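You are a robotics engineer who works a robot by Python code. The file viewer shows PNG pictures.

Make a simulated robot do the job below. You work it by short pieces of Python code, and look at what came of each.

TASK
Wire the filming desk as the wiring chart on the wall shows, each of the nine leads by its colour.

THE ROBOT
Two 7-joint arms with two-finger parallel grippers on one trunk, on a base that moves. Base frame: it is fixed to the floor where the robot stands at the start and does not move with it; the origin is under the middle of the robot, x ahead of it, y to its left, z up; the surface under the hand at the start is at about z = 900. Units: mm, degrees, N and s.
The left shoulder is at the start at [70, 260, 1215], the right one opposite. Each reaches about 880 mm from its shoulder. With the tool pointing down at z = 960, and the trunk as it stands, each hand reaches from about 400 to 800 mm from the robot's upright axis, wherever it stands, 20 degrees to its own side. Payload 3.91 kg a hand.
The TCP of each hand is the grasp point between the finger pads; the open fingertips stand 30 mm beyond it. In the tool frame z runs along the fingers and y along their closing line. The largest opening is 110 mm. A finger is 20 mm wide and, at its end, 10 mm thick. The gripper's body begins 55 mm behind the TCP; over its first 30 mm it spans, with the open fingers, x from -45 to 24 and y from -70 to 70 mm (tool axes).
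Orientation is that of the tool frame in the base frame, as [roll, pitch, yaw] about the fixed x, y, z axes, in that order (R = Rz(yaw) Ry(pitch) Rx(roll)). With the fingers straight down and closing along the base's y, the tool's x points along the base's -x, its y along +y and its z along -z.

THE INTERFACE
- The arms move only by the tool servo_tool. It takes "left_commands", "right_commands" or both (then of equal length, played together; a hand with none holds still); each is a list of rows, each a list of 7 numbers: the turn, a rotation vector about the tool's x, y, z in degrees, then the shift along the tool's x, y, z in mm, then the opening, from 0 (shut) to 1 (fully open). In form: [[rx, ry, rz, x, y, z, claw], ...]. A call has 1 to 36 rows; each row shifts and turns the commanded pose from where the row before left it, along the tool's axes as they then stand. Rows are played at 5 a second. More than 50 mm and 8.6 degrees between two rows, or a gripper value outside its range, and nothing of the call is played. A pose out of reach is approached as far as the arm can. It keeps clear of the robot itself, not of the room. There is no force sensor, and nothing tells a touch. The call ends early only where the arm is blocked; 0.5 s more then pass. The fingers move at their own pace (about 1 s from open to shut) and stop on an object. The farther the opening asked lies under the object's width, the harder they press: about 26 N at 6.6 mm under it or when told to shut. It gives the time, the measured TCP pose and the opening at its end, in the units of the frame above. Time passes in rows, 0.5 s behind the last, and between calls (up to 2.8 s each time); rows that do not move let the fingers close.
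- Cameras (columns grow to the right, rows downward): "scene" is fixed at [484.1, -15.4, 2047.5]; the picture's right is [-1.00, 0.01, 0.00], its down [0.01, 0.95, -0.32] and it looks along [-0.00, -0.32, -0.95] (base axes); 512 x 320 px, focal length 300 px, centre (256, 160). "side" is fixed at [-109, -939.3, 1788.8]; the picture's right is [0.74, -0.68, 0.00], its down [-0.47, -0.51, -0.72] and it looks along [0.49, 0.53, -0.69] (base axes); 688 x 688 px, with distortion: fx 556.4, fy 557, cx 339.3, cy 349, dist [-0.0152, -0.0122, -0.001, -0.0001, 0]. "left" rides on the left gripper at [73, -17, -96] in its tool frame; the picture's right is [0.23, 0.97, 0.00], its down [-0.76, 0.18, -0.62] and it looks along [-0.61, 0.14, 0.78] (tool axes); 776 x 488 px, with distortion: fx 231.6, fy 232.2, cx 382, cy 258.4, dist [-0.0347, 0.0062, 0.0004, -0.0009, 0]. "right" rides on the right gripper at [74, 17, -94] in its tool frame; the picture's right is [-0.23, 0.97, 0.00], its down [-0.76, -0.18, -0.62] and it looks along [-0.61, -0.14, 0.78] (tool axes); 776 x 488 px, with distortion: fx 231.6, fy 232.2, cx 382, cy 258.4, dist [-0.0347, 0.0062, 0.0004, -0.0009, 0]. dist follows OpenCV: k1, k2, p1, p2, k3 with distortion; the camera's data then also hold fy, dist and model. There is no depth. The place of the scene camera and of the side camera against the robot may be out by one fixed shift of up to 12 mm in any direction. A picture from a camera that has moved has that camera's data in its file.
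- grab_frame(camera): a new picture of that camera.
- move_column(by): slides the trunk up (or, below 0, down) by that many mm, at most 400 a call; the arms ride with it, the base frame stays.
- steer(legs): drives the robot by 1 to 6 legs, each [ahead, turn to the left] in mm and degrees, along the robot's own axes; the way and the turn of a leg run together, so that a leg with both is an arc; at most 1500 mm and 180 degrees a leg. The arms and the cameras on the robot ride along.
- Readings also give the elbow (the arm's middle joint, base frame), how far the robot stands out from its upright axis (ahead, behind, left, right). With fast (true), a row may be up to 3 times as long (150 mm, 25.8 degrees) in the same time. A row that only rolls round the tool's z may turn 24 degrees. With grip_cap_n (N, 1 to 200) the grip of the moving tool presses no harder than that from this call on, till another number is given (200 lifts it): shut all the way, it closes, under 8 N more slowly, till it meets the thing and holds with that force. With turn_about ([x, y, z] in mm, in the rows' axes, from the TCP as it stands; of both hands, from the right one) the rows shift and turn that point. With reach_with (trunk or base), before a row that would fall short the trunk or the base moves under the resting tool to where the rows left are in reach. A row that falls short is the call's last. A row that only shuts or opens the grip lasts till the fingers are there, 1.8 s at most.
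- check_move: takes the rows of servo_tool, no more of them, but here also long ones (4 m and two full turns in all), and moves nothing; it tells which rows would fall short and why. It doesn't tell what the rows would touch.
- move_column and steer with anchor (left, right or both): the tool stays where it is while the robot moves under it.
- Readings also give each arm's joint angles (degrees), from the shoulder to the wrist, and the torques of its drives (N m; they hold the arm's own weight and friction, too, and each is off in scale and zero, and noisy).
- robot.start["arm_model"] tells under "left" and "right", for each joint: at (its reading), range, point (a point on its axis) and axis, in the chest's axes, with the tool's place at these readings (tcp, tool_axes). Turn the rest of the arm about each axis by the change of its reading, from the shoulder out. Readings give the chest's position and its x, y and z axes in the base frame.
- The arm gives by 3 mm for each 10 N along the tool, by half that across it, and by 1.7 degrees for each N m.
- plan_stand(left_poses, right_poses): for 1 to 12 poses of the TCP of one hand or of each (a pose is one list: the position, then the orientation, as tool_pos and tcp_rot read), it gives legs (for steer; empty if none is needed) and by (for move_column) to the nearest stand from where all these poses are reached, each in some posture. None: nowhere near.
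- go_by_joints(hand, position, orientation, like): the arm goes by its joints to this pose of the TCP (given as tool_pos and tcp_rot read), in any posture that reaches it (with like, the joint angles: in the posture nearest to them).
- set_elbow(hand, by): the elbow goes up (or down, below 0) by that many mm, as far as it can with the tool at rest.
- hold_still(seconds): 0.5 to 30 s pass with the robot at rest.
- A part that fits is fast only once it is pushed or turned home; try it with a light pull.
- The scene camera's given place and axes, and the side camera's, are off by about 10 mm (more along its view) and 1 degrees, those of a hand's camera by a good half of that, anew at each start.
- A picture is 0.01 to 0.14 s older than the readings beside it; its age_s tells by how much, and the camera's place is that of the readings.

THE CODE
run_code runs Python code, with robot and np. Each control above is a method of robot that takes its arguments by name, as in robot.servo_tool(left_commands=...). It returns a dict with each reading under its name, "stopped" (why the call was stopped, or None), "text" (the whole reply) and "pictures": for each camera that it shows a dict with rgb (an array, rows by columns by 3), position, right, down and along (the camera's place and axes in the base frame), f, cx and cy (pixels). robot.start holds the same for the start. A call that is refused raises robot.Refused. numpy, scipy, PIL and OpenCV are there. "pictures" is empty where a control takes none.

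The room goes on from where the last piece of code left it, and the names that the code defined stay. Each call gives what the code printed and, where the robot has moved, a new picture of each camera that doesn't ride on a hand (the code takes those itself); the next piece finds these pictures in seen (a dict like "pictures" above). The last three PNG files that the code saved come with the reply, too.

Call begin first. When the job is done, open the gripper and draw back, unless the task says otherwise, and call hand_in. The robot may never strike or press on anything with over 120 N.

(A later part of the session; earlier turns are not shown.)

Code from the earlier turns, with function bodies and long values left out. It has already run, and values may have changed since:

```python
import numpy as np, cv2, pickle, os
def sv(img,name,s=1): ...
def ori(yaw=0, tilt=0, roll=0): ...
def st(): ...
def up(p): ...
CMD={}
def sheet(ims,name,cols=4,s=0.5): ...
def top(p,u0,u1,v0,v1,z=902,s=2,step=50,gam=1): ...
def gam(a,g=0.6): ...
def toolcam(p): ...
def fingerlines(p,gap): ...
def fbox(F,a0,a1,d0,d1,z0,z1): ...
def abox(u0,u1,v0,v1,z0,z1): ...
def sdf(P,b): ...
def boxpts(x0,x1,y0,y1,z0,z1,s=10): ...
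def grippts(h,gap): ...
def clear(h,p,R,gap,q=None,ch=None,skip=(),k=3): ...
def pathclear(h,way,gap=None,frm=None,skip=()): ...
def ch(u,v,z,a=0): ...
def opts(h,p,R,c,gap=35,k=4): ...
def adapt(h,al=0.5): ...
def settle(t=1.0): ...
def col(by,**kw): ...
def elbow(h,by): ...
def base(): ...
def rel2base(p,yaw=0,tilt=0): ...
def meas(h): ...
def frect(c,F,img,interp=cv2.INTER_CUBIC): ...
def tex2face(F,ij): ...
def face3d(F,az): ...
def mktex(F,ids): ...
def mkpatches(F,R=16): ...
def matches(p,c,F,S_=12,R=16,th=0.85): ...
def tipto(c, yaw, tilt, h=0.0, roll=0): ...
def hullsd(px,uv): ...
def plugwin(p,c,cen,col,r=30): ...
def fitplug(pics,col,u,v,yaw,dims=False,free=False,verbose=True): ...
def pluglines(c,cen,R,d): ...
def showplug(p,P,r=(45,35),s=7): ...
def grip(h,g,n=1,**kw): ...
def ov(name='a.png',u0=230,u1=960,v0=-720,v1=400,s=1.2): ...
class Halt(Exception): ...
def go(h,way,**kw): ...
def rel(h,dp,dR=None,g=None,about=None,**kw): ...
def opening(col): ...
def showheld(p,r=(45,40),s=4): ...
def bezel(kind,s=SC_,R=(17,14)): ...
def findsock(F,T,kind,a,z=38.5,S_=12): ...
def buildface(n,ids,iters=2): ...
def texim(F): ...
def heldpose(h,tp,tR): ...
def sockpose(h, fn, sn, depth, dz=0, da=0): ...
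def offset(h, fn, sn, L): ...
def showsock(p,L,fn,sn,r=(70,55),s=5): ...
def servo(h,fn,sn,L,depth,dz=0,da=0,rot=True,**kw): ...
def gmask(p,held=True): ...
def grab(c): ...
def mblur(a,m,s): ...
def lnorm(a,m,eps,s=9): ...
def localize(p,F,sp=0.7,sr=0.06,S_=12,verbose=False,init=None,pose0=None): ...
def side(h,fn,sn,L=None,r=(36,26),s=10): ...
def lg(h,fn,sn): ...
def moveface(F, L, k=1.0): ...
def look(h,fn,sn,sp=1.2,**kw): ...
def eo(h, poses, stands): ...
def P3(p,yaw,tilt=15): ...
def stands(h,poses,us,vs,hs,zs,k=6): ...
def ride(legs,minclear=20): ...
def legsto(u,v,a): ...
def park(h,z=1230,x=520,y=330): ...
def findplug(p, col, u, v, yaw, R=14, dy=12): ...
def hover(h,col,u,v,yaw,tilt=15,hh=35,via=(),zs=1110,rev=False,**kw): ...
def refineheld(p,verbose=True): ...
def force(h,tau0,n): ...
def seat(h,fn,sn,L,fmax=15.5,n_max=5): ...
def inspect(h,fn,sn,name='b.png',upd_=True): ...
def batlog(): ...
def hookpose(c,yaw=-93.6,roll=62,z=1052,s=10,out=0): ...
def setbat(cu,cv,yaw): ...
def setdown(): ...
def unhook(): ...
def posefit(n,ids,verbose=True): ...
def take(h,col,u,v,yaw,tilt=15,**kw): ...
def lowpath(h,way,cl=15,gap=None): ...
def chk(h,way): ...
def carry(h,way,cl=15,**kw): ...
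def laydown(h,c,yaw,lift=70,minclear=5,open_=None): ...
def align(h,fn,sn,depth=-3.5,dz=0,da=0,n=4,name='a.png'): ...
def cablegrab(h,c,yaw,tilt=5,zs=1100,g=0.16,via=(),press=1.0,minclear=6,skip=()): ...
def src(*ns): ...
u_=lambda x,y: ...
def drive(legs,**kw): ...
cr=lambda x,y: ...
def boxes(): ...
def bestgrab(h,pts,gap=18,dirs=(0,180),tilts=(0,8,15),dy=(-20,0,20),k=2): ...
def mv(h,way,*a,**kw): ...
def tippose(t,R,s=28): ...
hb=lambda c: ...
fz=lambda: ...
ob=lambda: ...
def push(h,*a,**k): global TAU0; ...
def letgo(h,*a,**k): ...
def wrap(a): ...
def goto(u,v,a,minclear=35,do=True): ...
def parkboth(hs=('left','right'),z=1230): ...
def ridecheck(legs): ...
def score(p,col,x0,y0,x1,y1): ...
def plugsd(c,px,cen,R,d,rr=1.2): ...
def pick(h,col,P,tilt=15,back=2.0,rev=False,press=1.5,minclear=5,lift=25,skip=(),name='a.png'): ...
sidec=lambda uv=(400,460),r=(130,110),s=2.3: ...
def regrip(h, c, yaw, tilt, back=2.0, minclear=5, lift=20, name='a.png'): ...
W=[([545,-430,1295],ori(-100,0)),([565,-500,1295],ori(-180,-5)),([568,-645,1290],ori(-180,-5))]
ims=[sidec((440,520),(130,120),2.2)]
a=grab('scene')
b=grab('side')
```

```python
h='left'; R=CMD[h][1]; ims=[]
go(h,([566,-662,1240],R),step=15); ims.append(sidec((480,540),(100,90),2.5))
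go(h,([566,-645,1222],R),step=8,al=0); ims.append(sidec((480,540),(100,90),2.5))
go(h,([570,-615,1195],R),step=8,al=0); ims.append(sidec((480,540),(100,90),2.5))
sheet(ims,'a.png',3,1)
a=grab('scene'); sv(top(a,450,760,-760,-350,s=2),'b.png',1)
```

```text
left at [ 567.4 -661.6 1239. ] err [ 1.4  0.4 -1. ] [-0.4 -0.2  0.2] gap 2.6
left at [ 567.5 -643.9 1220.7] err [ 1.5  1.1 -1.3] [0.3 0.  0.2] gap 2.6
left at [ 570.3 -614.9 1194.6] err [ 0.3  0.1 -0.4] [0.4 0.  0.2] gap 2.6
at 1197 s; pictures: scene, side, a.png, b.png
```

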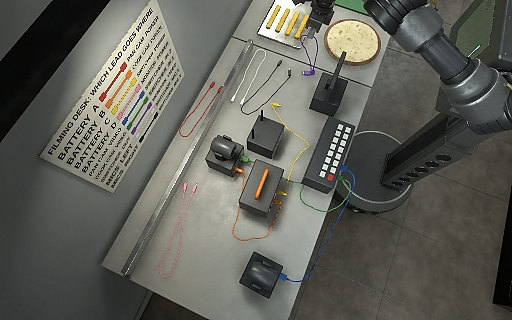

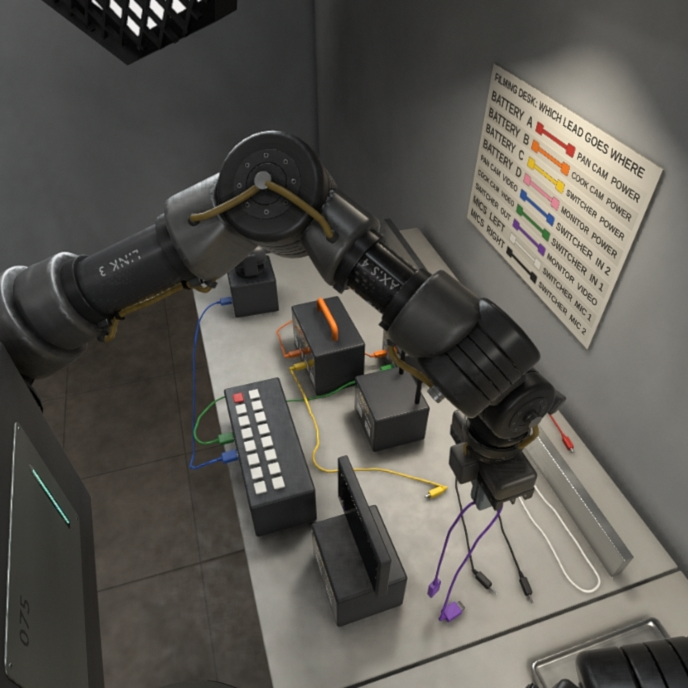

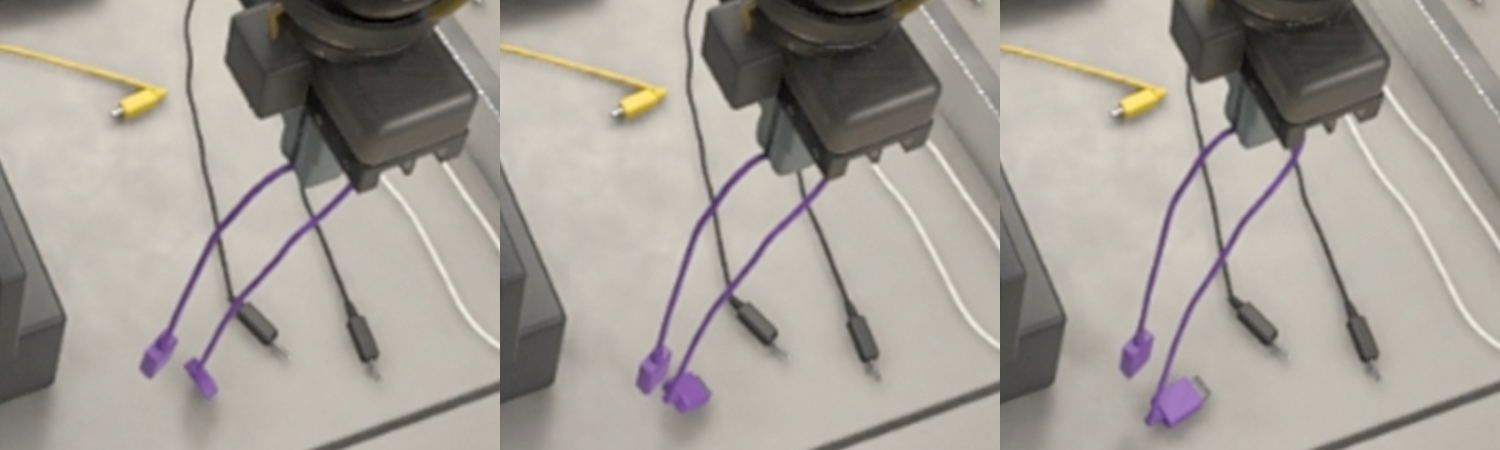

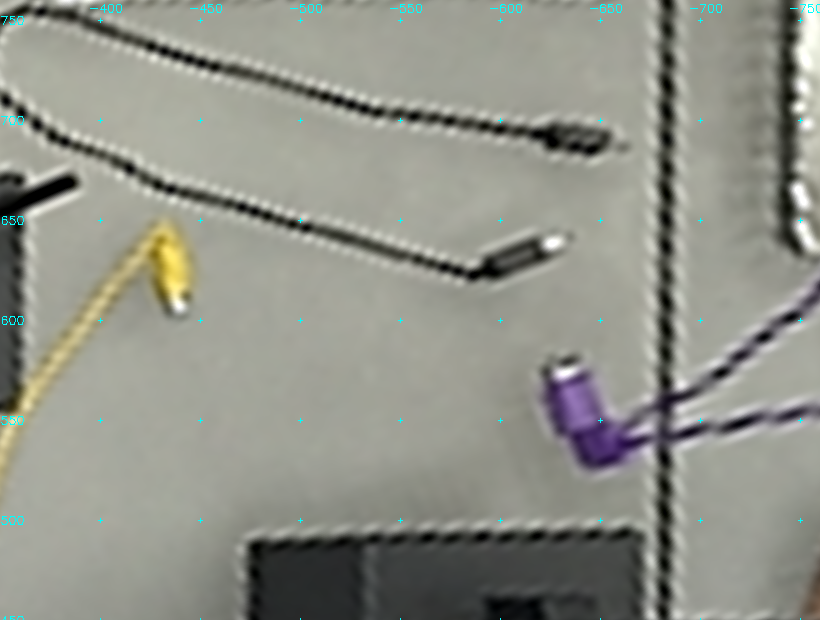

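```python
ims=[]
go(h,([595,-560,1180],R),step=12,al=0); ims.append(sidec((460,540),(100,90),2.5))
go(h,([600,-510,1158],R),step=12,al=0); ims.append(sidec((460,540),(100,90),2.5))
go(h,([600,-470,1130],R),step=12,al=0); ims.append(sidec((460,540),(100,90),2.5))
sheet(ims,'a.png',3,1)
a=grab('scene'); sv(top(a,450,760,-760,-350,s=2),'b.png',1)
```

```text
left at [ 596.2 -559.5 1178.4] err [ 1.2  0.5 -1.6] [0.3 0.  0.2] gap 2.6
left at [ 600.9 -510.8 1157.5] err [ 0.9 -0.8 -0.5] [0.3 0.  0.2] gap 2.6
left at [ 600.7 -470.7 1130. ] err [ 0.7 -0.7  0. ] [0.3 0.  0.2] gap 2.6
at 1203 s; pictures: scene, side, a.png, b.png
```

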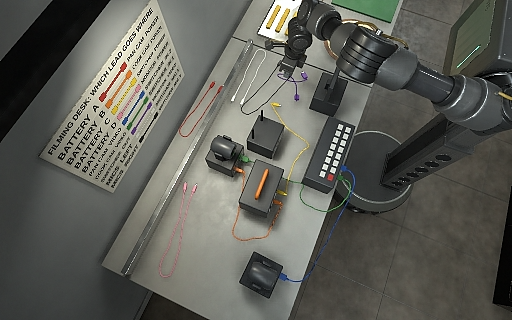

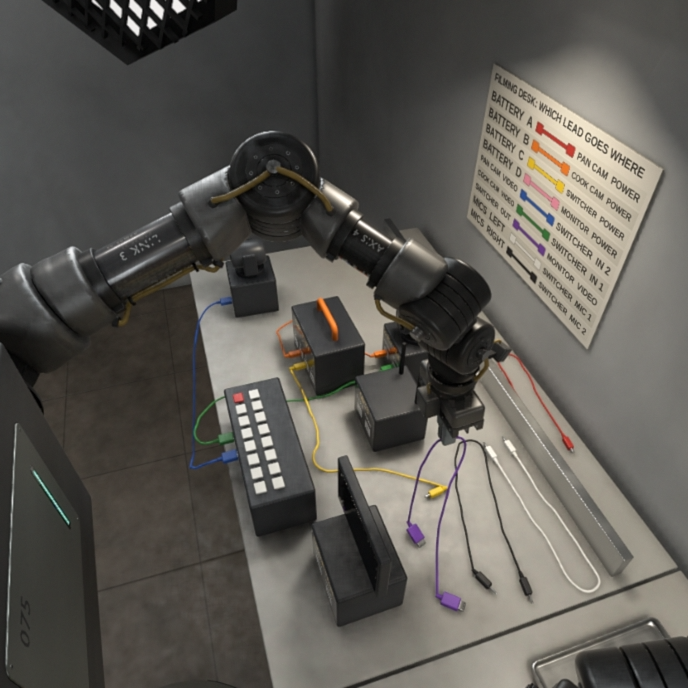

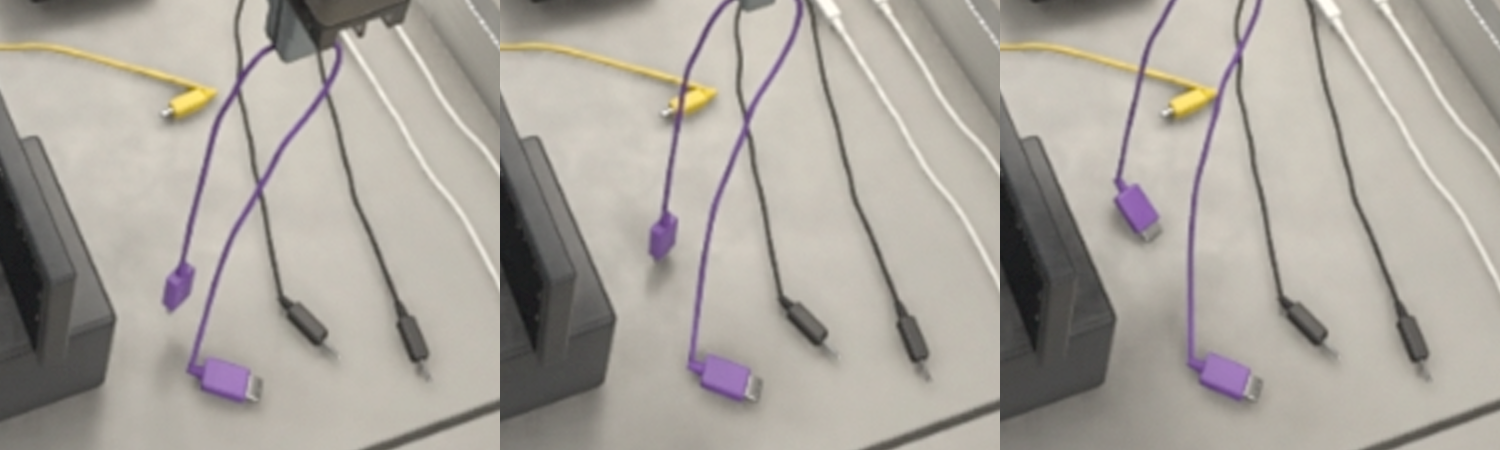

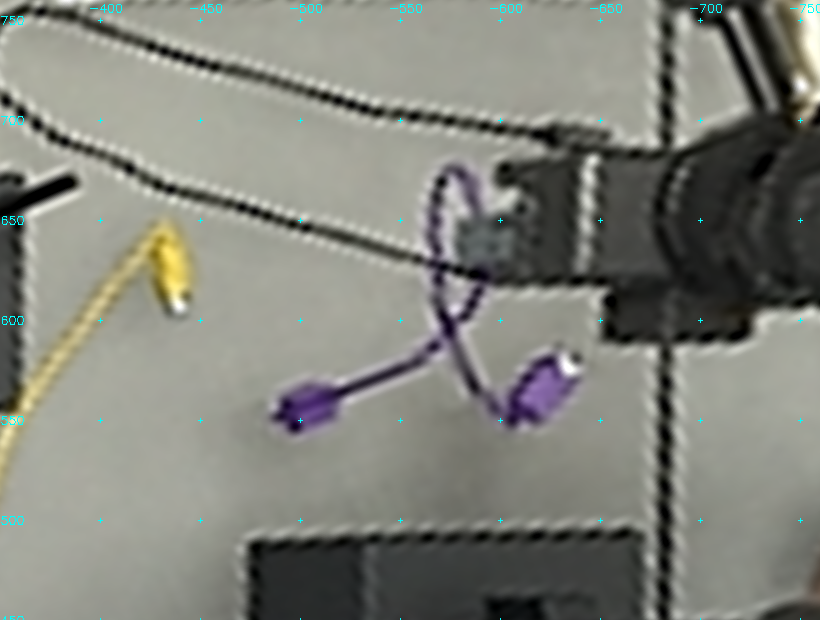

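```python
ims=[]
print(pathclear(h,[([600,-425,1095],R),([580,-395,1045],R),([560,-385,990],R),([555,-390,940],R)]))
go(h,([605,-425,1098],R),step=12,al=0); ims.append(sidec((450,520),(100,90),2.5))
go(h,([590,-395,1050],R),step=12,al=0); ims.append(sidec((450,520),(100,90),2.5))
sheet(ims,'a.png',3,1)
a=grab('scene'); sv(top(a,450,760,-760,-300,s=2),'b.png',1)
```

```text
[(76, 'ant2', 'body'), (31, 'ant2', 'body'), (21, 'ant2', 'camera'), (-5, 'mic', 'body')]
left at [ 604.9 -425.1 1096.8] err [-0.1 -0.1 -1.2] [0.4 0.  0.2] gap 2.6
left at [ 589.6 -394.8 1050.3] err [-0.4  0.2  0.3] [0.3 0.  0.2] gap 2.6
at 1206 s; pictures: scene, side, a.png, b.png
```

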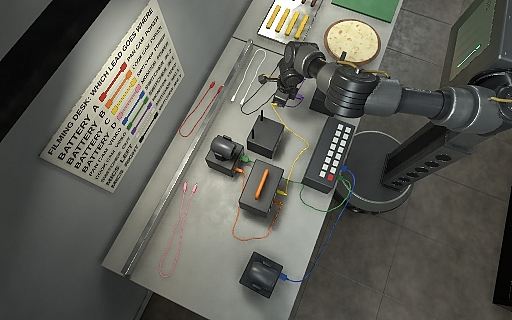

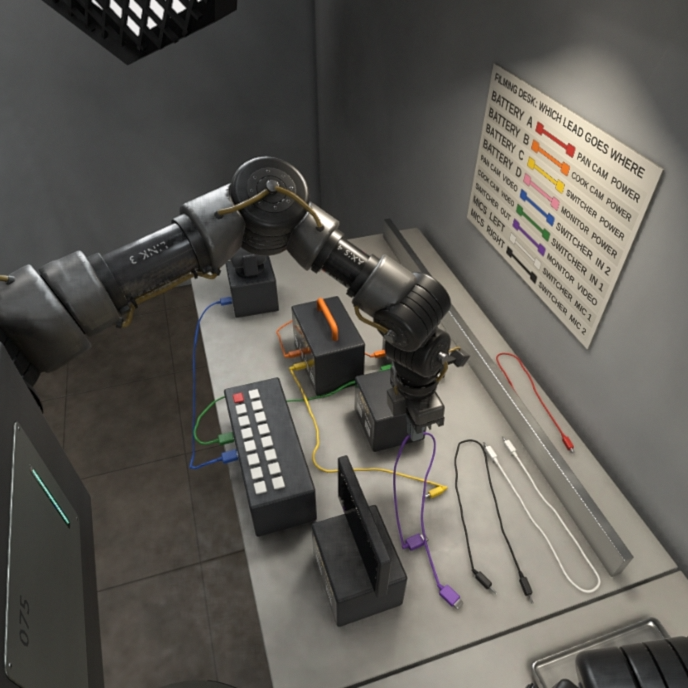

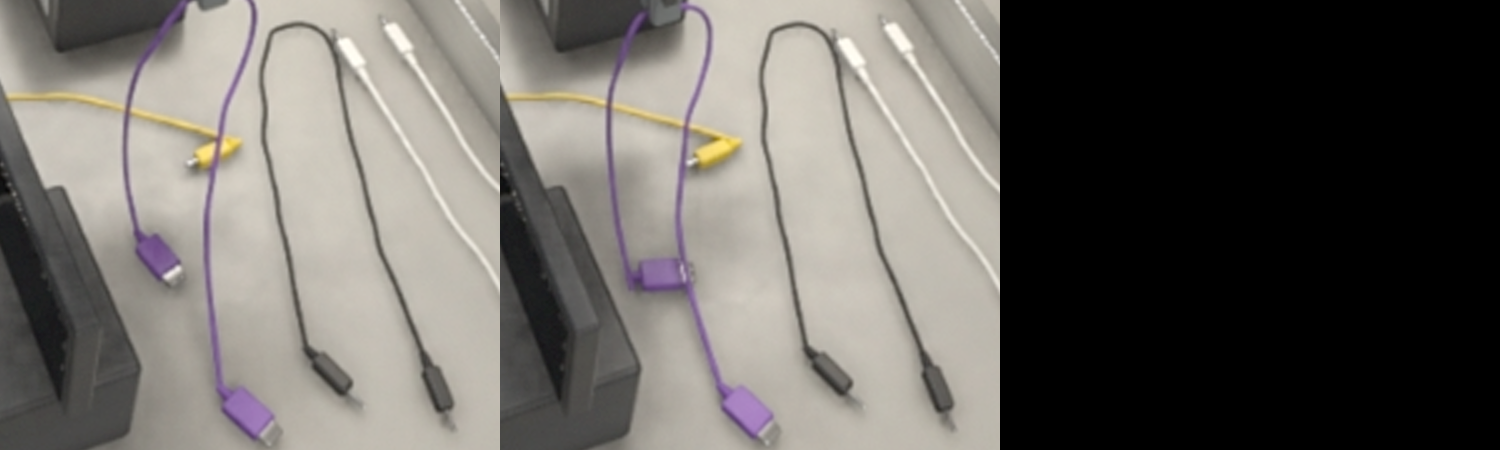

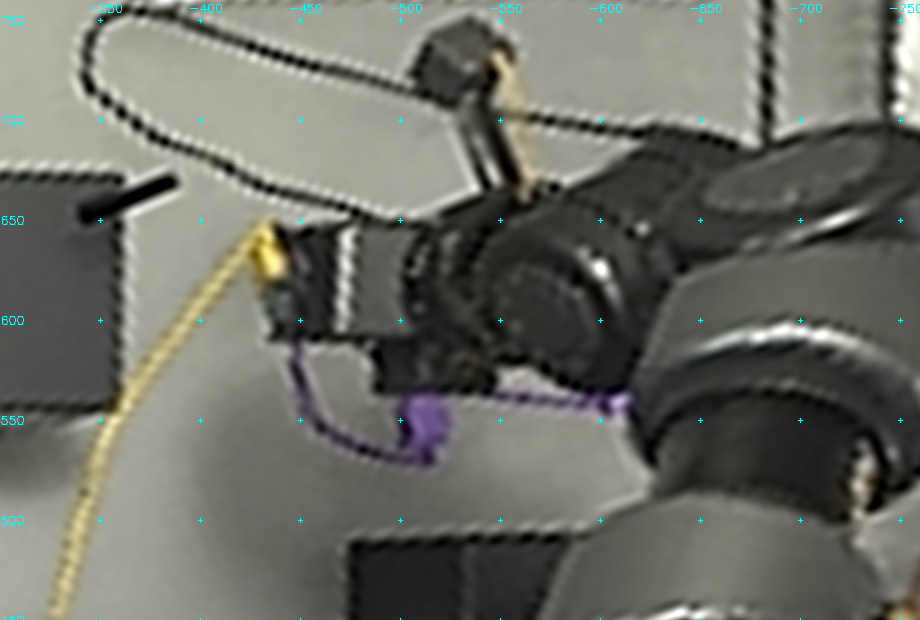

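```python
for p in ([540,-365,1000],[520,-355,975],[500,-345,950],[490,-340,938],[480,-335,938],[470,-335,938]):
    print(p,[ (y,t,clear(h,np.array(p,float),ori(y,t),18,k=1)[0:3]) for y,t in ((-180,-5),(-165,-5),(-195,-5))])
print({k:(np.round(v[0]),np.round(v[2])) for k,v in boxes().items()})
```

```text
[540, -365, 1000] [(-180, -5, [(11, 'mic', 'finger')]), (-165, -5, [(9, 'mic', 'finger')]), (-195, -5, [(10, 'mic', 'finger')])]
[520, -355, 975] [(-180, -5, [(11, 'mic', 'finger')]), (-165, -5, [(16, 'mic', 'finger')]), (-195, -5, [(6, 'mic', 'finger')])]
[500, -345, 950] [(-180, -5, [(23, 'mic', 'body')]), (-165, -5, [(25, 'mic', 'body')]), (-195, -5, [(8, 'mic', 'body')])]
[490, -340, 938] [(-180, -5, [(23, 'mic', 'camera')]), (-165, -5, [(23, 'mic', 'camera')]), (-195, -5, [(15, 'mic', 'body')])]
[480, -335, 938] [(-180, -5, [(23, 'mic', 'camera')]), (-165, -5, [(20, 'sw', 'bump')]), (-195, -5, [(21, 'sw', 'bump')])]
[470, -335, 938] [(-180, -5, [(19, 'sw', 'bump')]), (-165, -5, [(10, 'sw', 'bump')]), (-195, -5, [(11, 'sw', 'bump')])]
{'pan': (array([417., 196., 950.]), array([54., 53., 50.])), 'panhead': (array([ 417.,  196., 1046.]), array([45., 42., 46.])), 'bat': (array([530., -71., 960.]), array([54., 82., 60.])), 'bathandle': (array([ 530.,  -71., 1038.]), array([ 8., 56., 18.])), 'mic': (array([ 597., -274.,  950.]), array([54., 58., 50.])), 'ant': (array([ 633., -237., 1042.]), array([ 4.,  4., 42.])), 'ant2': (array([ 631., -318., 1042.]), array([ 4.,  4., 42.])), 'mon': (array([ 432., -551.,  950.]), array([54., 62., 50.])), 'screen': (array([ 430., -551., 1070.]), array([24., 90., 70.])), 'sw': (array([ 347., -303.,  950.]), array([ 54., 132.,  50.])), 'keys': (array([ 330., -303., 1004.]), array([ 28., 116.,   4.])), 'cook': (array([ 707., -138.,  950.]),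 array([54., 53., 50.])), 'cookhead': (array([ 707., -138., 1046.]), array([45., 42., 46.])), 'rail': (array([ 839., -150.,  926.]), array([ 11., 550.,  26.])), 'wall': (array([1078.,    0., 1500.]), array([ 122., 2000., 1500.])), 'lamp0': (array([ 137.,  671., 1910.]), array([560., 232., 200.])), 'lamp1': (array([ 137.,  671., 1910.]), array([560., 232., 200.])), 'lamp2': (array([ 137.,  671., 1910.]), array([560., 232., 200.])), 'lamp3': (array([ 137.,  671., 1910.]), array([560., 232., 200.])), 'lampB': (array([ 578., -665., 2300.]), array([378., 535., 500.])), 'strip': (array([ 860., -145., 1725.]), array([ 95., 365.,  35.]))}
at 1206 s; pictures: none, as the robot has not moved
```

```python
ims=[]
go(h,[([545,-378,1012],R),([512,-360,972],R)],step=12,al=0); ims.append(sidec((430,520),(100,100),2.3))
go(h,([497,-352,942],R),step=10,al=0); ims.append(sidec((430,520),(100,100),2.3))
grip(h,0.25); rel(h,[0,0,60],step=15); rel(h,[20,-20,110],step=30); ims.append(sidec((430,520),(100,100),2.3))
sheet(ims,'a.png',3,1)
a=grab(h); sv(top(a,400,700,-720,-280,s=2),'b.png',1)
```

```text
left at [ 511.4 -358.2  972.1] err [-0.6  1.8  0.1] [0.3 0.  0.2] gap 2.6
left at [ 496.6 -351.2  941.2] err [-0.4  0.8 -0.8] [0.3 0.  0.2] gap 2.6
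at 1214 s; pictures: scene, side, a.png, b.png
```

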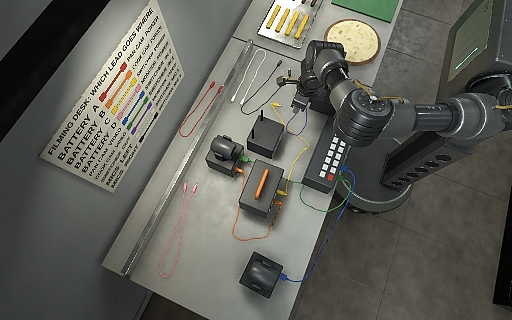

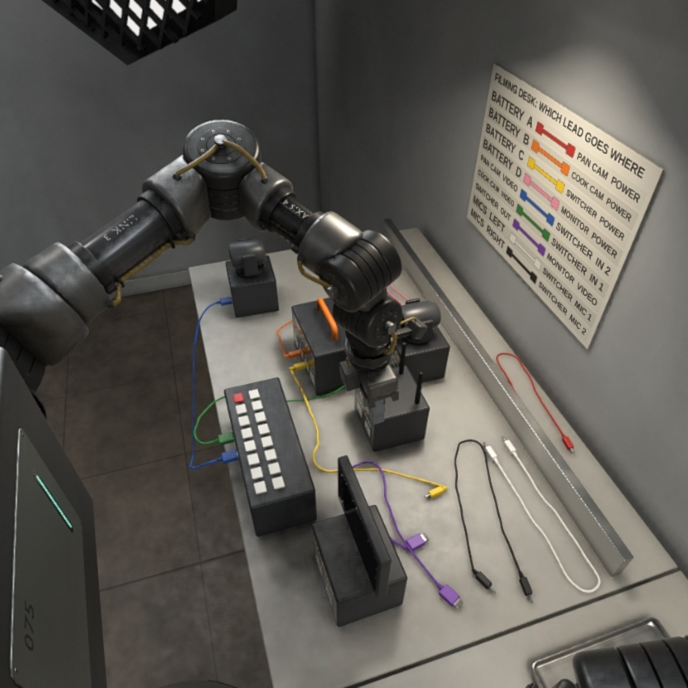

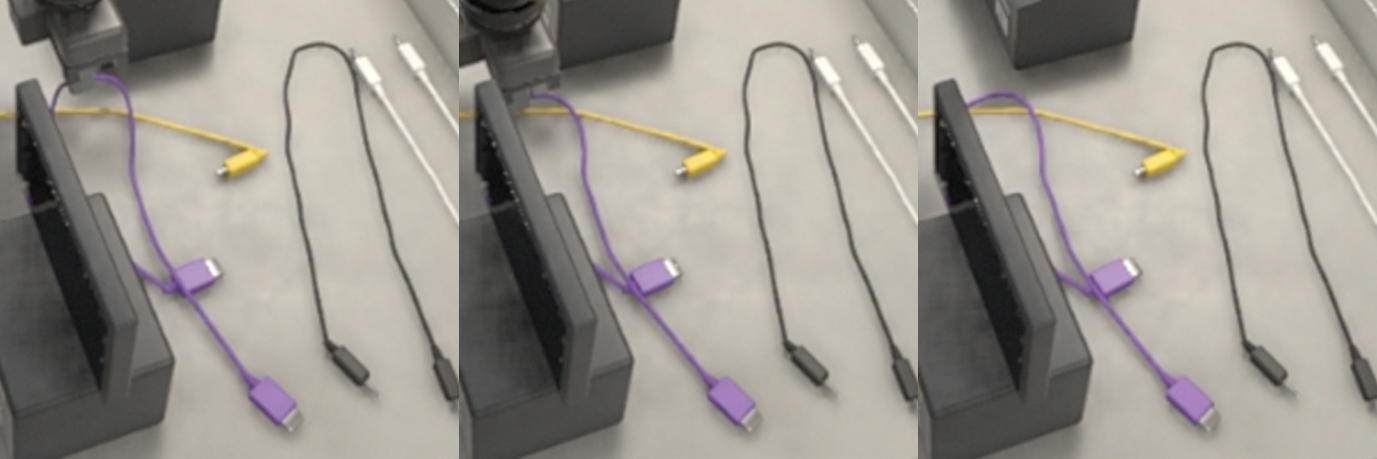

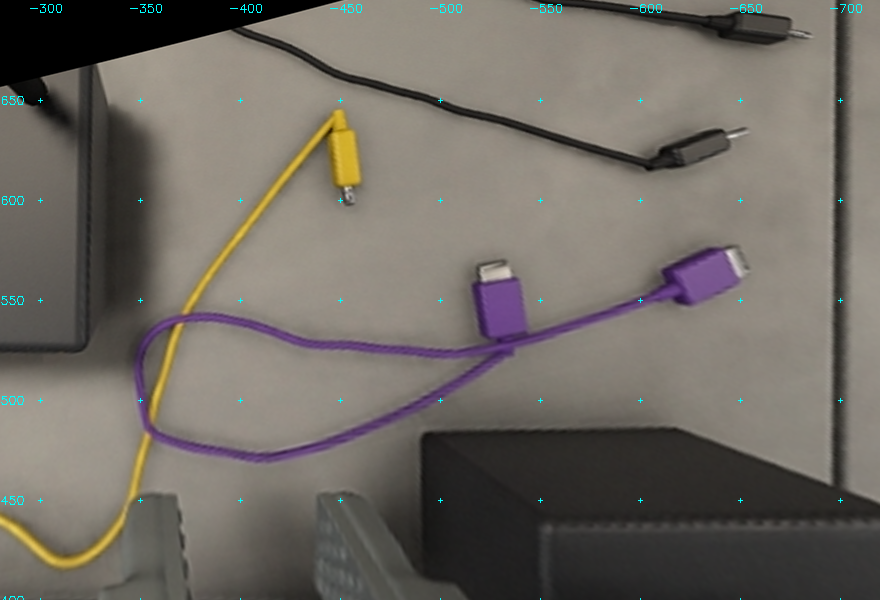

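```python
P=findplug(a,'purple',562,-630,-70)
for t in (5,10,15,20):
    p,R=tipto(P['c'][:2],P['yaw'],t,0); print(t,clear(h,p,R,31,k=2))
print(stands('left',[P3([255,-321,962],0,15),P3([340,-578,962],0,15)],[-330,-290,-250,-210],[-720,-680,-640],[0,3,10],[1250,1300,1370]))
```

```text
purple plug [ 561.89 -626.34  -65.76] rms 0.21 n 440
5 [(10, 'mon', 'body'), (28, 'screen', 'body')]
10 [(2, 'mon', 'camera'), (23, 'screen', 'body')]
15 [(-6, 'mon', 'camera'), (18, 'screen', 'body')]
20 [(-14, 'mon', 'camera'), (13, 'screen', 'body')]
(-330, -720, 3, 1370) [29. 23.] [  79    4 -104   50  -61   -9  133]
(-330, -720, 0, 1370) [30. 23.] [  80   10 -104   56  -61  -11  137]
(-330, -680, 0, 1370) [28. 21.] [  79    4 -103   51  -63  -11  137]
(-330, -680, 3, 1370) [28. 21.] [  79   -2 -104   44  -62   -9  133]
(-290, -720, 10, 1370) [29. 21.] [  79   -2 -103   52  -62  -12  134]
(-290, -720, 3, 1370) [29. 21.] [  80   10 -103   66  -63  -15  142]
None
at 1214 s; pictures: none, as the robot has not moved
```

```python
b,c=take('left','purple',562,-626.5,-66,tilt=6,zs=1130,minclear=6)
p,R=sockpose('left','sw','OUT',9); print(p,clear('left',p,R,19,k=3))
p,R=sockpose('left','mon','VIDEO',9); print(p,clear('left',p,R,19,k=3))
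```

```text
left at [ 561.8 -621.1  964. ] err [ 0.9  2.9 -1.9] [ 0.1 -0.1  0.1] gap 31.1
purple plug [ 564.28 -625.93  -65.3 ] rms 0.2 n 757
purple plug [ 564.26 -625.91  -65.34] rms 0.2 n 755
purple plug [ 563.23 -625.59  -65.16] rms 0.22 n 815
gap 18.8 TCP z 930.4 expected 930.9 pitch 5.94
in grip: along,left [-1.46  0.44] rms 0.27 408
[ 275.57543896 -321.22095207  963.64550667] [(4, 'sw', 'finger'), (14, 'keys', 'bump'), (130, 'mon', 'body')]
[ 361.63298535 -578.8674583   963.68090023] [(4, 'mon', 'finger'), (6, 'screen', 'bump'), (76, 'sw', 'body')]
at 1222 s; pictures: scene, side, a.png
```

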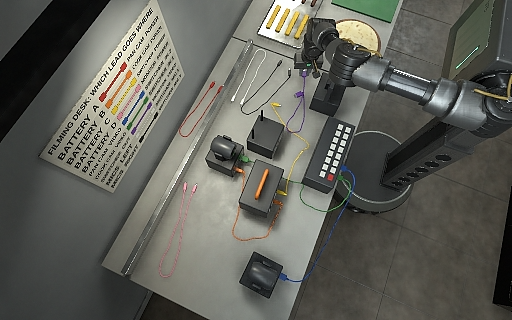

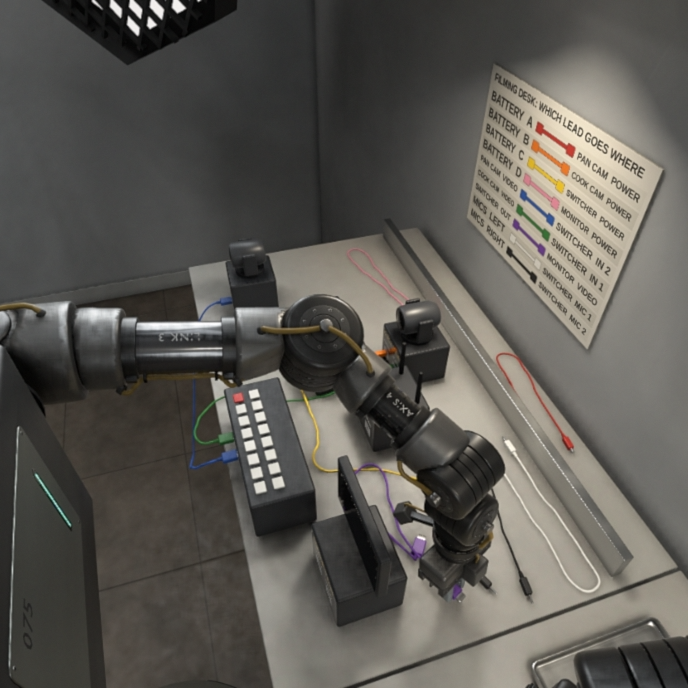

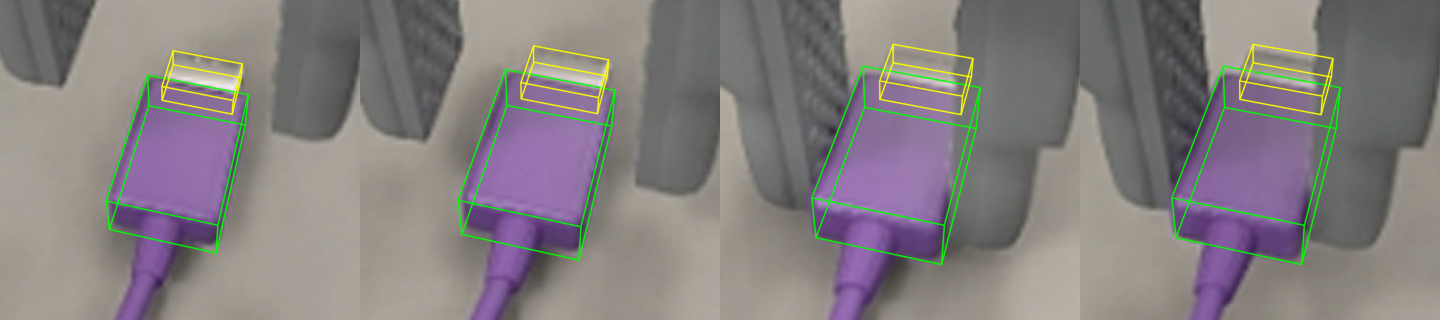

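```python
h='left'; R0=CMD[h][1]; R1=ori(0,6)
go(h,[([575,-615,1080],R0),([585,-470,1150],ori(-40,6)),([540,-436,1195],R1)],step=30)
print(ridecheck([[-280,0]])); im1=sidec((380,500),(150,120),2)
drive([[-280,0]]); st(); im2=sidec((330,500),(150,120),2)
sheet([im1,im2],'a.png',2,1)
```

```text
left at [ 541.2 -437.8 1195.8] err [ 1.2 -1.8  0.8] [ 0.4  0.1 -0.2] gap 18.8
((25, 'screen', 'finger', 'left'), array([-297., -673.,    3.]))
base [-286. -671.] 3.1 None
left [ 267.8 -454.3 1196.6] ytr [-0.4  6.1  0.2] gap 18.8 q [115.4, 22.6, -113.8, 97.0, -71.6, 15.8, 160.0] elb [  92. -272. 1505.]
right [ 234.8 -913.2 1207. ] ytr [27.4  4.7  0.3] gap 110.0 q [119.8, 37.9, -114.4, 111.2, -73.0, 16.4, 137.0] elb [   84. -1124.  1508.]
base [-286. -671.] 3.1 chest z 1362.1 t 1230.1 None
at 1230 s; pictures: scene, side, a.png
```

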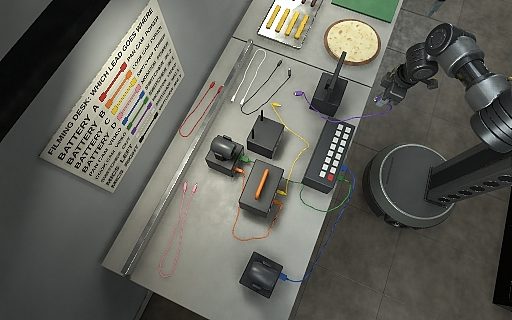

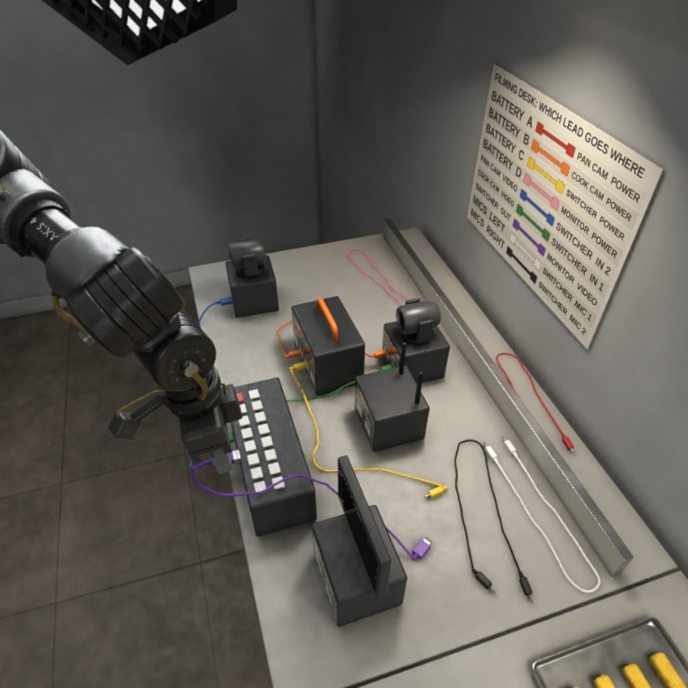

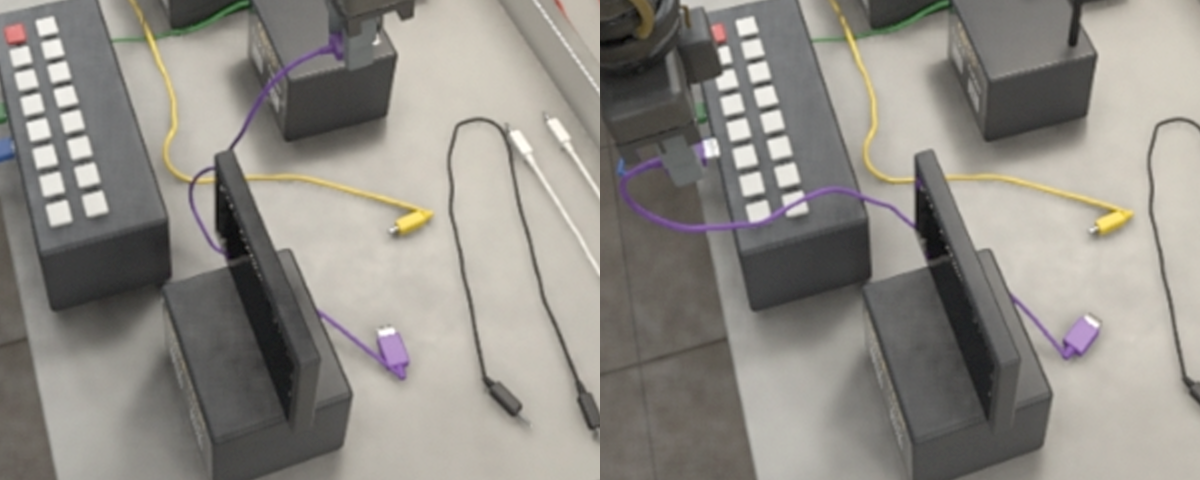

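```python
go(h,[([280,-510,1100],R1),([270,-520,1000],R1)],step=25); im1=sidec((330,500),(150,120),2)
p,R=sockpose(h,'sw','OUT',-14)
go(h,[([250,-440,985],R1),(p+[-5,0,15],R),(p,R)],step=20,minclear=8); im2=sidec((330,500),(150,120),2)
sheet([im1,im2],'b.png',2,1)
L=align(h,'sw','OUT')
```

```text
left at [ 271.8 -519.   997.6] err [ 1.8  1.  -2.4] [-0.3 -0.2  0.2] gap 18.8
left at [ 253.8 -321.3  964.4] err [ 1.2 -0.2  0.8] [-0.  -0.1 -0.4] gap 18.8
depth,right,up [-12.28   0.52   0.75] ypr [-0.2 -0.   0.1] n 360 med 0.78 d [ 0.8 -0.1  0.2 -0.1] sd [0.06 0.06 0.06 0.07]
face [ 292.1 -291.   900. ] -0.3
depth,right,up [-5.95 -0.82  0.3 ] ypr [-0.2 -0.   0.1] n 369 med 0.82 d [-0.8  0.5 -1.3 -0.1] sd [0.06 0.06 0.06 0.07]
depth,right,up [-4.75  0.12 -0.8 ] ypr [-0.2  0.   0.1] n 363 med 0.79 d [-1.6  0.5 -0.3 -0. ] sd [0.06 0.06 0.06 0.07]
depth,right,up [-3.44  0.22  0.07] ypr [-0.2  0.   0.1] n 380 med 0.8 d [-1.6 -0.6  0.4 -0. ] sd [0.06 0.05 0.06 0.07]
at 1238 s; pictures: scene, side, b.png, a.png
```

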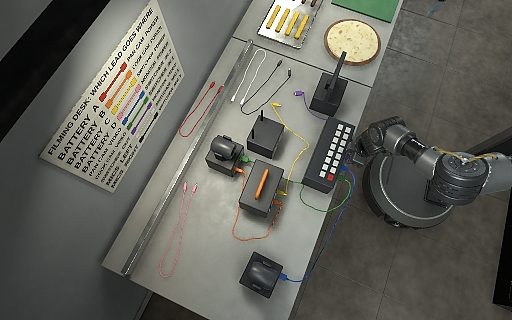

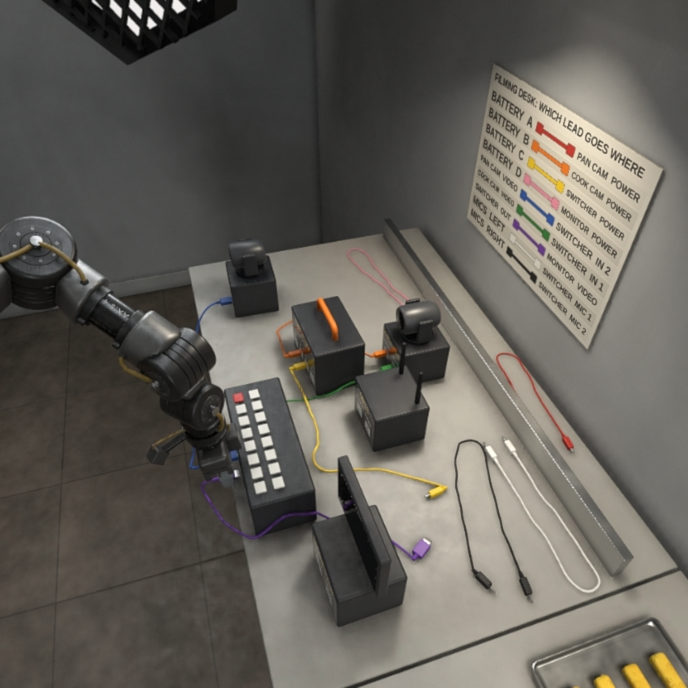

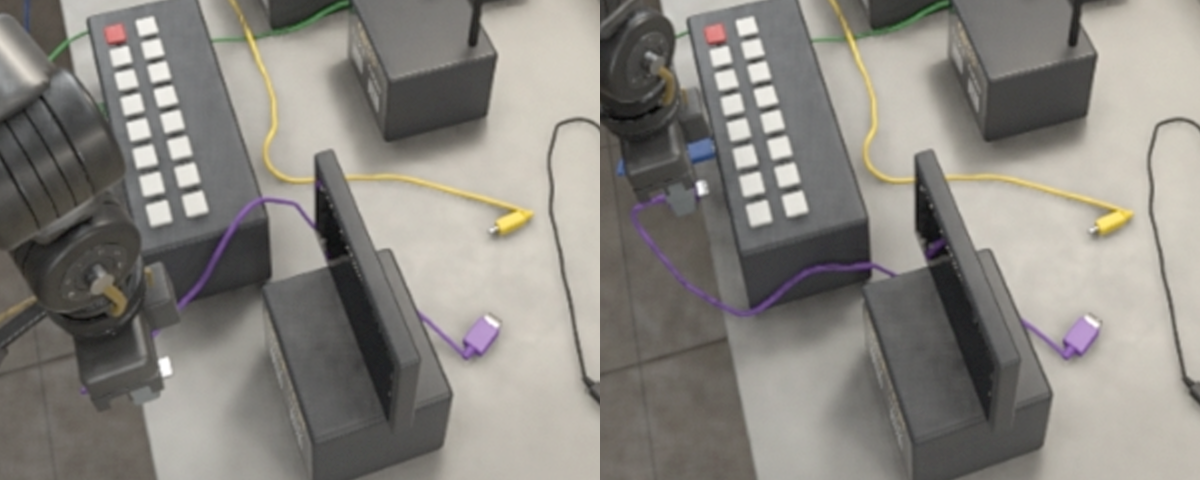

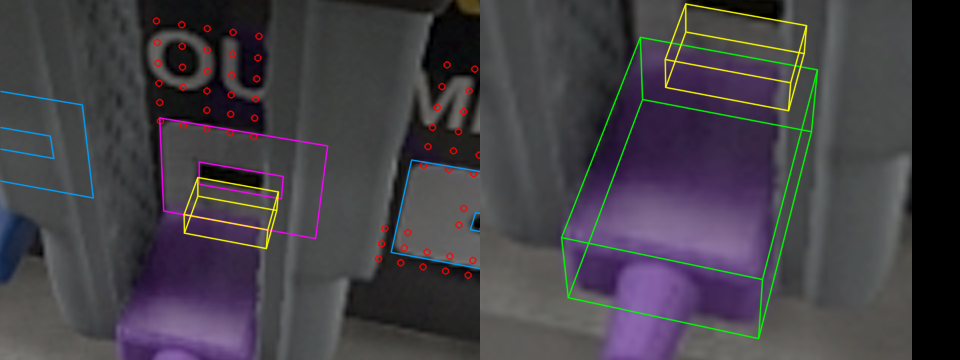

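```python
L=push(h,'sw','OUT',L)
if L['why']=='home': letgo(h,'sw','OUT',L,wide=0.4)
```

```text
0N -2.3(-0.1,0.2) | 1N -1.2(-0.4,-0.2) | 0N -0.8(-0.3,-0.1) | 2N 0.2(-0.1,-0.1) | 3N 0.8(-0.1,-0.1) | 6N 2.1(0.0,-0.1) | 6N 3.0(0.1,-0.1) | 8N 3.7(0.1,-0.1) | 9N 6.6(-0.0,-0.1) | 10N 8.2(-0.1,-0.1) | 11N 8.5(-0.1,-0.1) | 13N 8.5(-0.1,-0.1)
END home ypr [-0.2  0.8  0.2] n 410
pull F -4.0 depth,right,up [ 8.56 -0.05 -0.05] ypr [-0.  -0.2  0.1] n 404 med 0.85 d [-1.5 -0.3  0.2  0. ] sd [0.05 0.05 0.06 0.07]
left at [ 269.5 -320.7  994. ] err [-2.3  1.1 -1.7] [ 0.   0.2 -0. ] gap 44.1
loc n 453 med 0.83 d [-0.22  0.2   0.03] [ 0.02 -0.04  0.   -0.02] sd [0.06 0.05 0.06 0.06]
face [ 292.3 -291.2  900. ] -0.32
at 1250 s; pictures: scene, side, a.png, b.png
```

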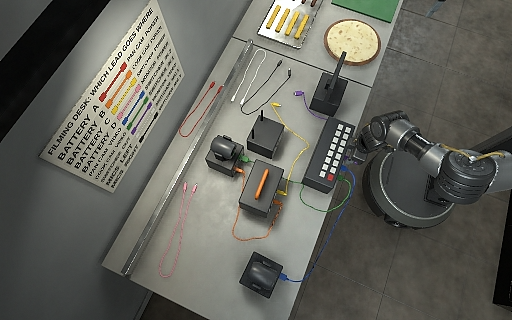

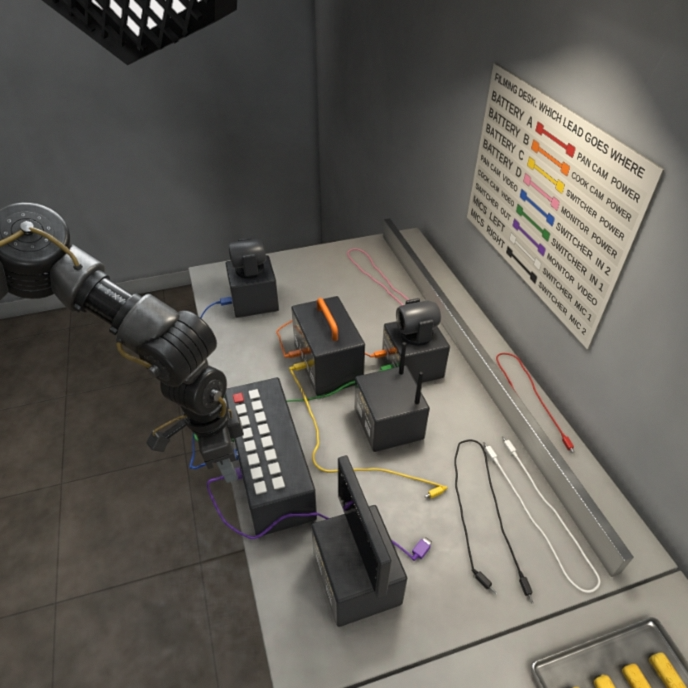

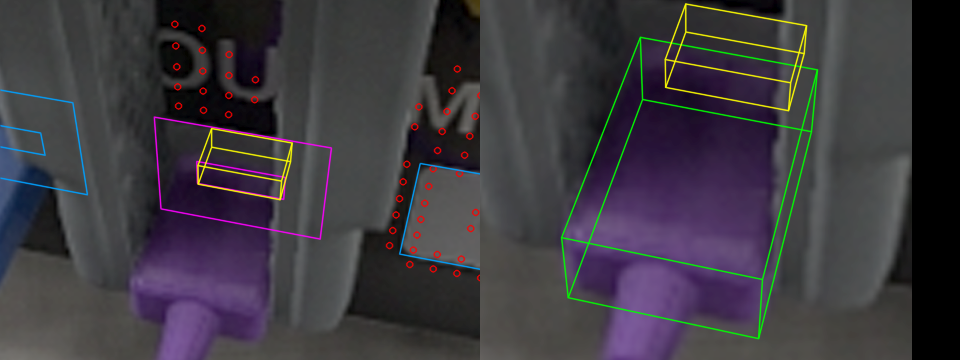

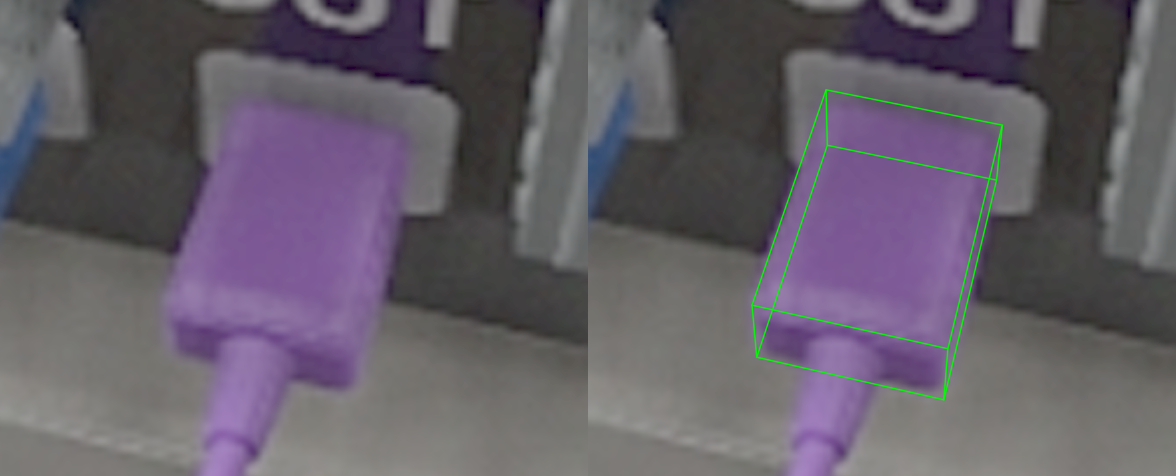

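```python
go(h,[([255,-321,1100],R1),([270,-400,1200],ori(-60,6))],step=35)
print(ridecheck([[270,0]])); drive([[270,0]])
go(h,([600,-480,1130],ori(-130,12),0.4),step=35); st()
a=grab(h); sv(top(a,380,700,-700,-300,s=2),'b.png',1)
```

```text
NOT MOVED, clearance [(10, 'sw', 'finger'), (80, 'keys', 'finger')]
Traceback (most recent call last):
  File "code236", line 1, in <module>
    go(h,[([255,-321,1100],R1),([270,-400,1200],ori(-60,6))],step=35)
    ~~^^^^^^^^^^^^^^^^^^^^^^^^^^^^^^^^^^^^^^^^^^^^^^^^^^^^^^^^^^^^^^^
  File "code49", line 5, in go
    if not _go(h,way,**kw): raise Halt('move not made or stopped')
                            ^^^^^^^^^^^^^^^^^^^^^^^^^^^^^^^^^^^^^^
Halt: move not made or stopped
at 1250 s; pictures: none, as the robot has not moved
```

```python
go(h,[([255,-321,1100],R1),([270,-400,1200],ori(-60,6))],step=35,minclear=7)
print(ridecheck([[270,0]])); drive([[270,0]])
go(h,([600,-480,1130],ori(-130,12),0.4),step=35); st()
a=grab(h); sv(top(a,380,700,-700,-300,s=2),'b.png',1)
```

```text
left at [ 270.9 -400.8 1200.7] err [ 0.9 -0.8  0.7] [ 0.1  0.  -0.1] gap 44.1
((55, 'screen', 'finger', 'left'), array([ -16., -657.,    3.]))
base [ -16. -657.] 2.6 None
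left at [ 602.4 -480.2 1128.6] err [ 2.4 -0.2 -1.4] [ 0.1 -0.1 -0. ] gap 44.1
left [ 602.4 -480.2 1128.6] ytr [-130.    11.9    0. ] gap 44.1 q [106.8, 8.2, -129.9, 64.4, -58.1, 42.0, 17.7] elb [ 407. -345. 1461.]
right [ 505.5 -904.  1206.4] ytr [27.2  4.8  0.3] gap 110.0 q [118.9, 38.0, -114.6, 111.3, -72.6, 15.5, 137.1] elb [  357. -1109.  1510.]
base [ -16. -657.] 2.6 chest z 1369.0 t 1259.6 None
at 1260 s; pictures: scene, side, b.png
```

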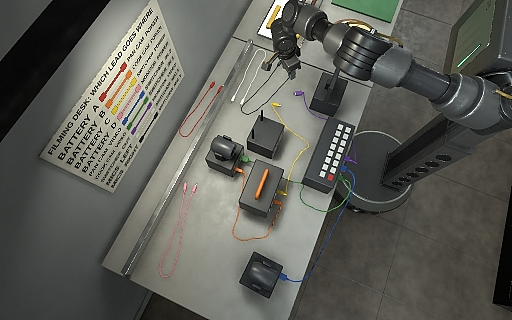

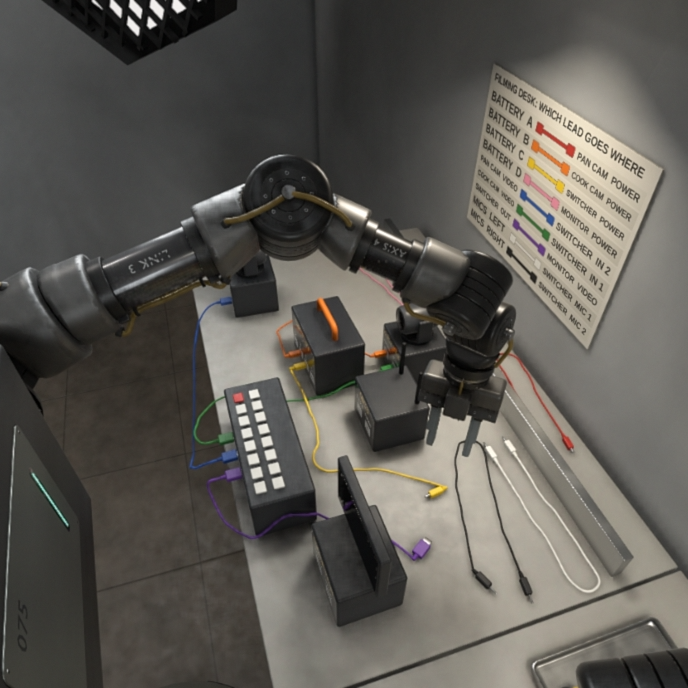

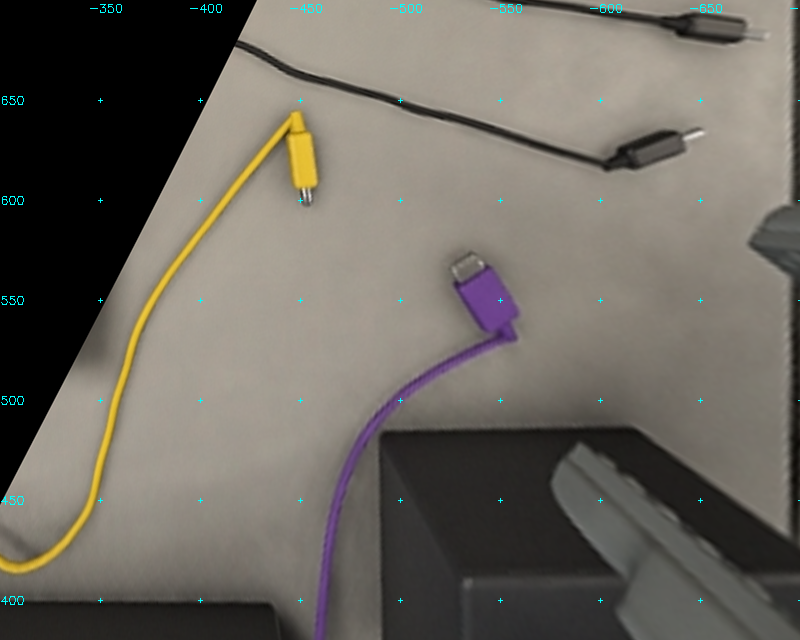

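```python
P=findplug(a,'purple',551,-541,30)
b,c=take(h,'purple',*P['c'][:2],P['yaw'],tilt=10,rev=True,back=0,zs=1100)
st()
p,R=tipto((586,-535),-250,10,1.0); print(clear(h,p,R,31), chk(h,[(p+[0,0,30],ori(-200,10)),(p+[0,0,25],R),(p,R)]))
```

```text
purple plug [ 552.27 -541.07   31.25] rms 0.19 n 320
left at [ 553.9 -537.9  969.1] err [-2.2  0.8  2.8] [-0.1  0.1  0.1] gap 31.1
purple plug [ 549.66 -542.87   31.79] rms 0.22 n 588
purple plug [ 549.66 -542.88   31.75] rms 0.22 n 589
purple plug [ 551.32 -543.26   32.04] rms 0.24 n 630
gap 19.2 TCP z 931.5 expected 931.3 pitch 9.88
in grip: along,left [-4.39  1.47] rms 0.43 296
left [ 556.2 -540.3  954.1] ytr [-148.2    9.9   -0. ] gap 19.2 q [88.0, 1.4, -127.5, 60.9, -54.4, 25.4, 4.5] elb [ 420. -392. 1336.]
right [ 504.7 -903.4 1207.3] ytr [27.3  4.8  0.2] gap 110.0 q [119.2, 38.0, -114.5, 111.3, -72.7, 15.8, 137.1] elb [  356. -1111.  1511.]
base [ -16. -657.] 2.6 chest z 1369.0 t 1265.8 None
[(30, 'mon', 'body'), (64, 'screen', 'body'), (162, 'mic', 'bump')] every row is in reach
at 1266 s; pictures: scene, side, a.png
```

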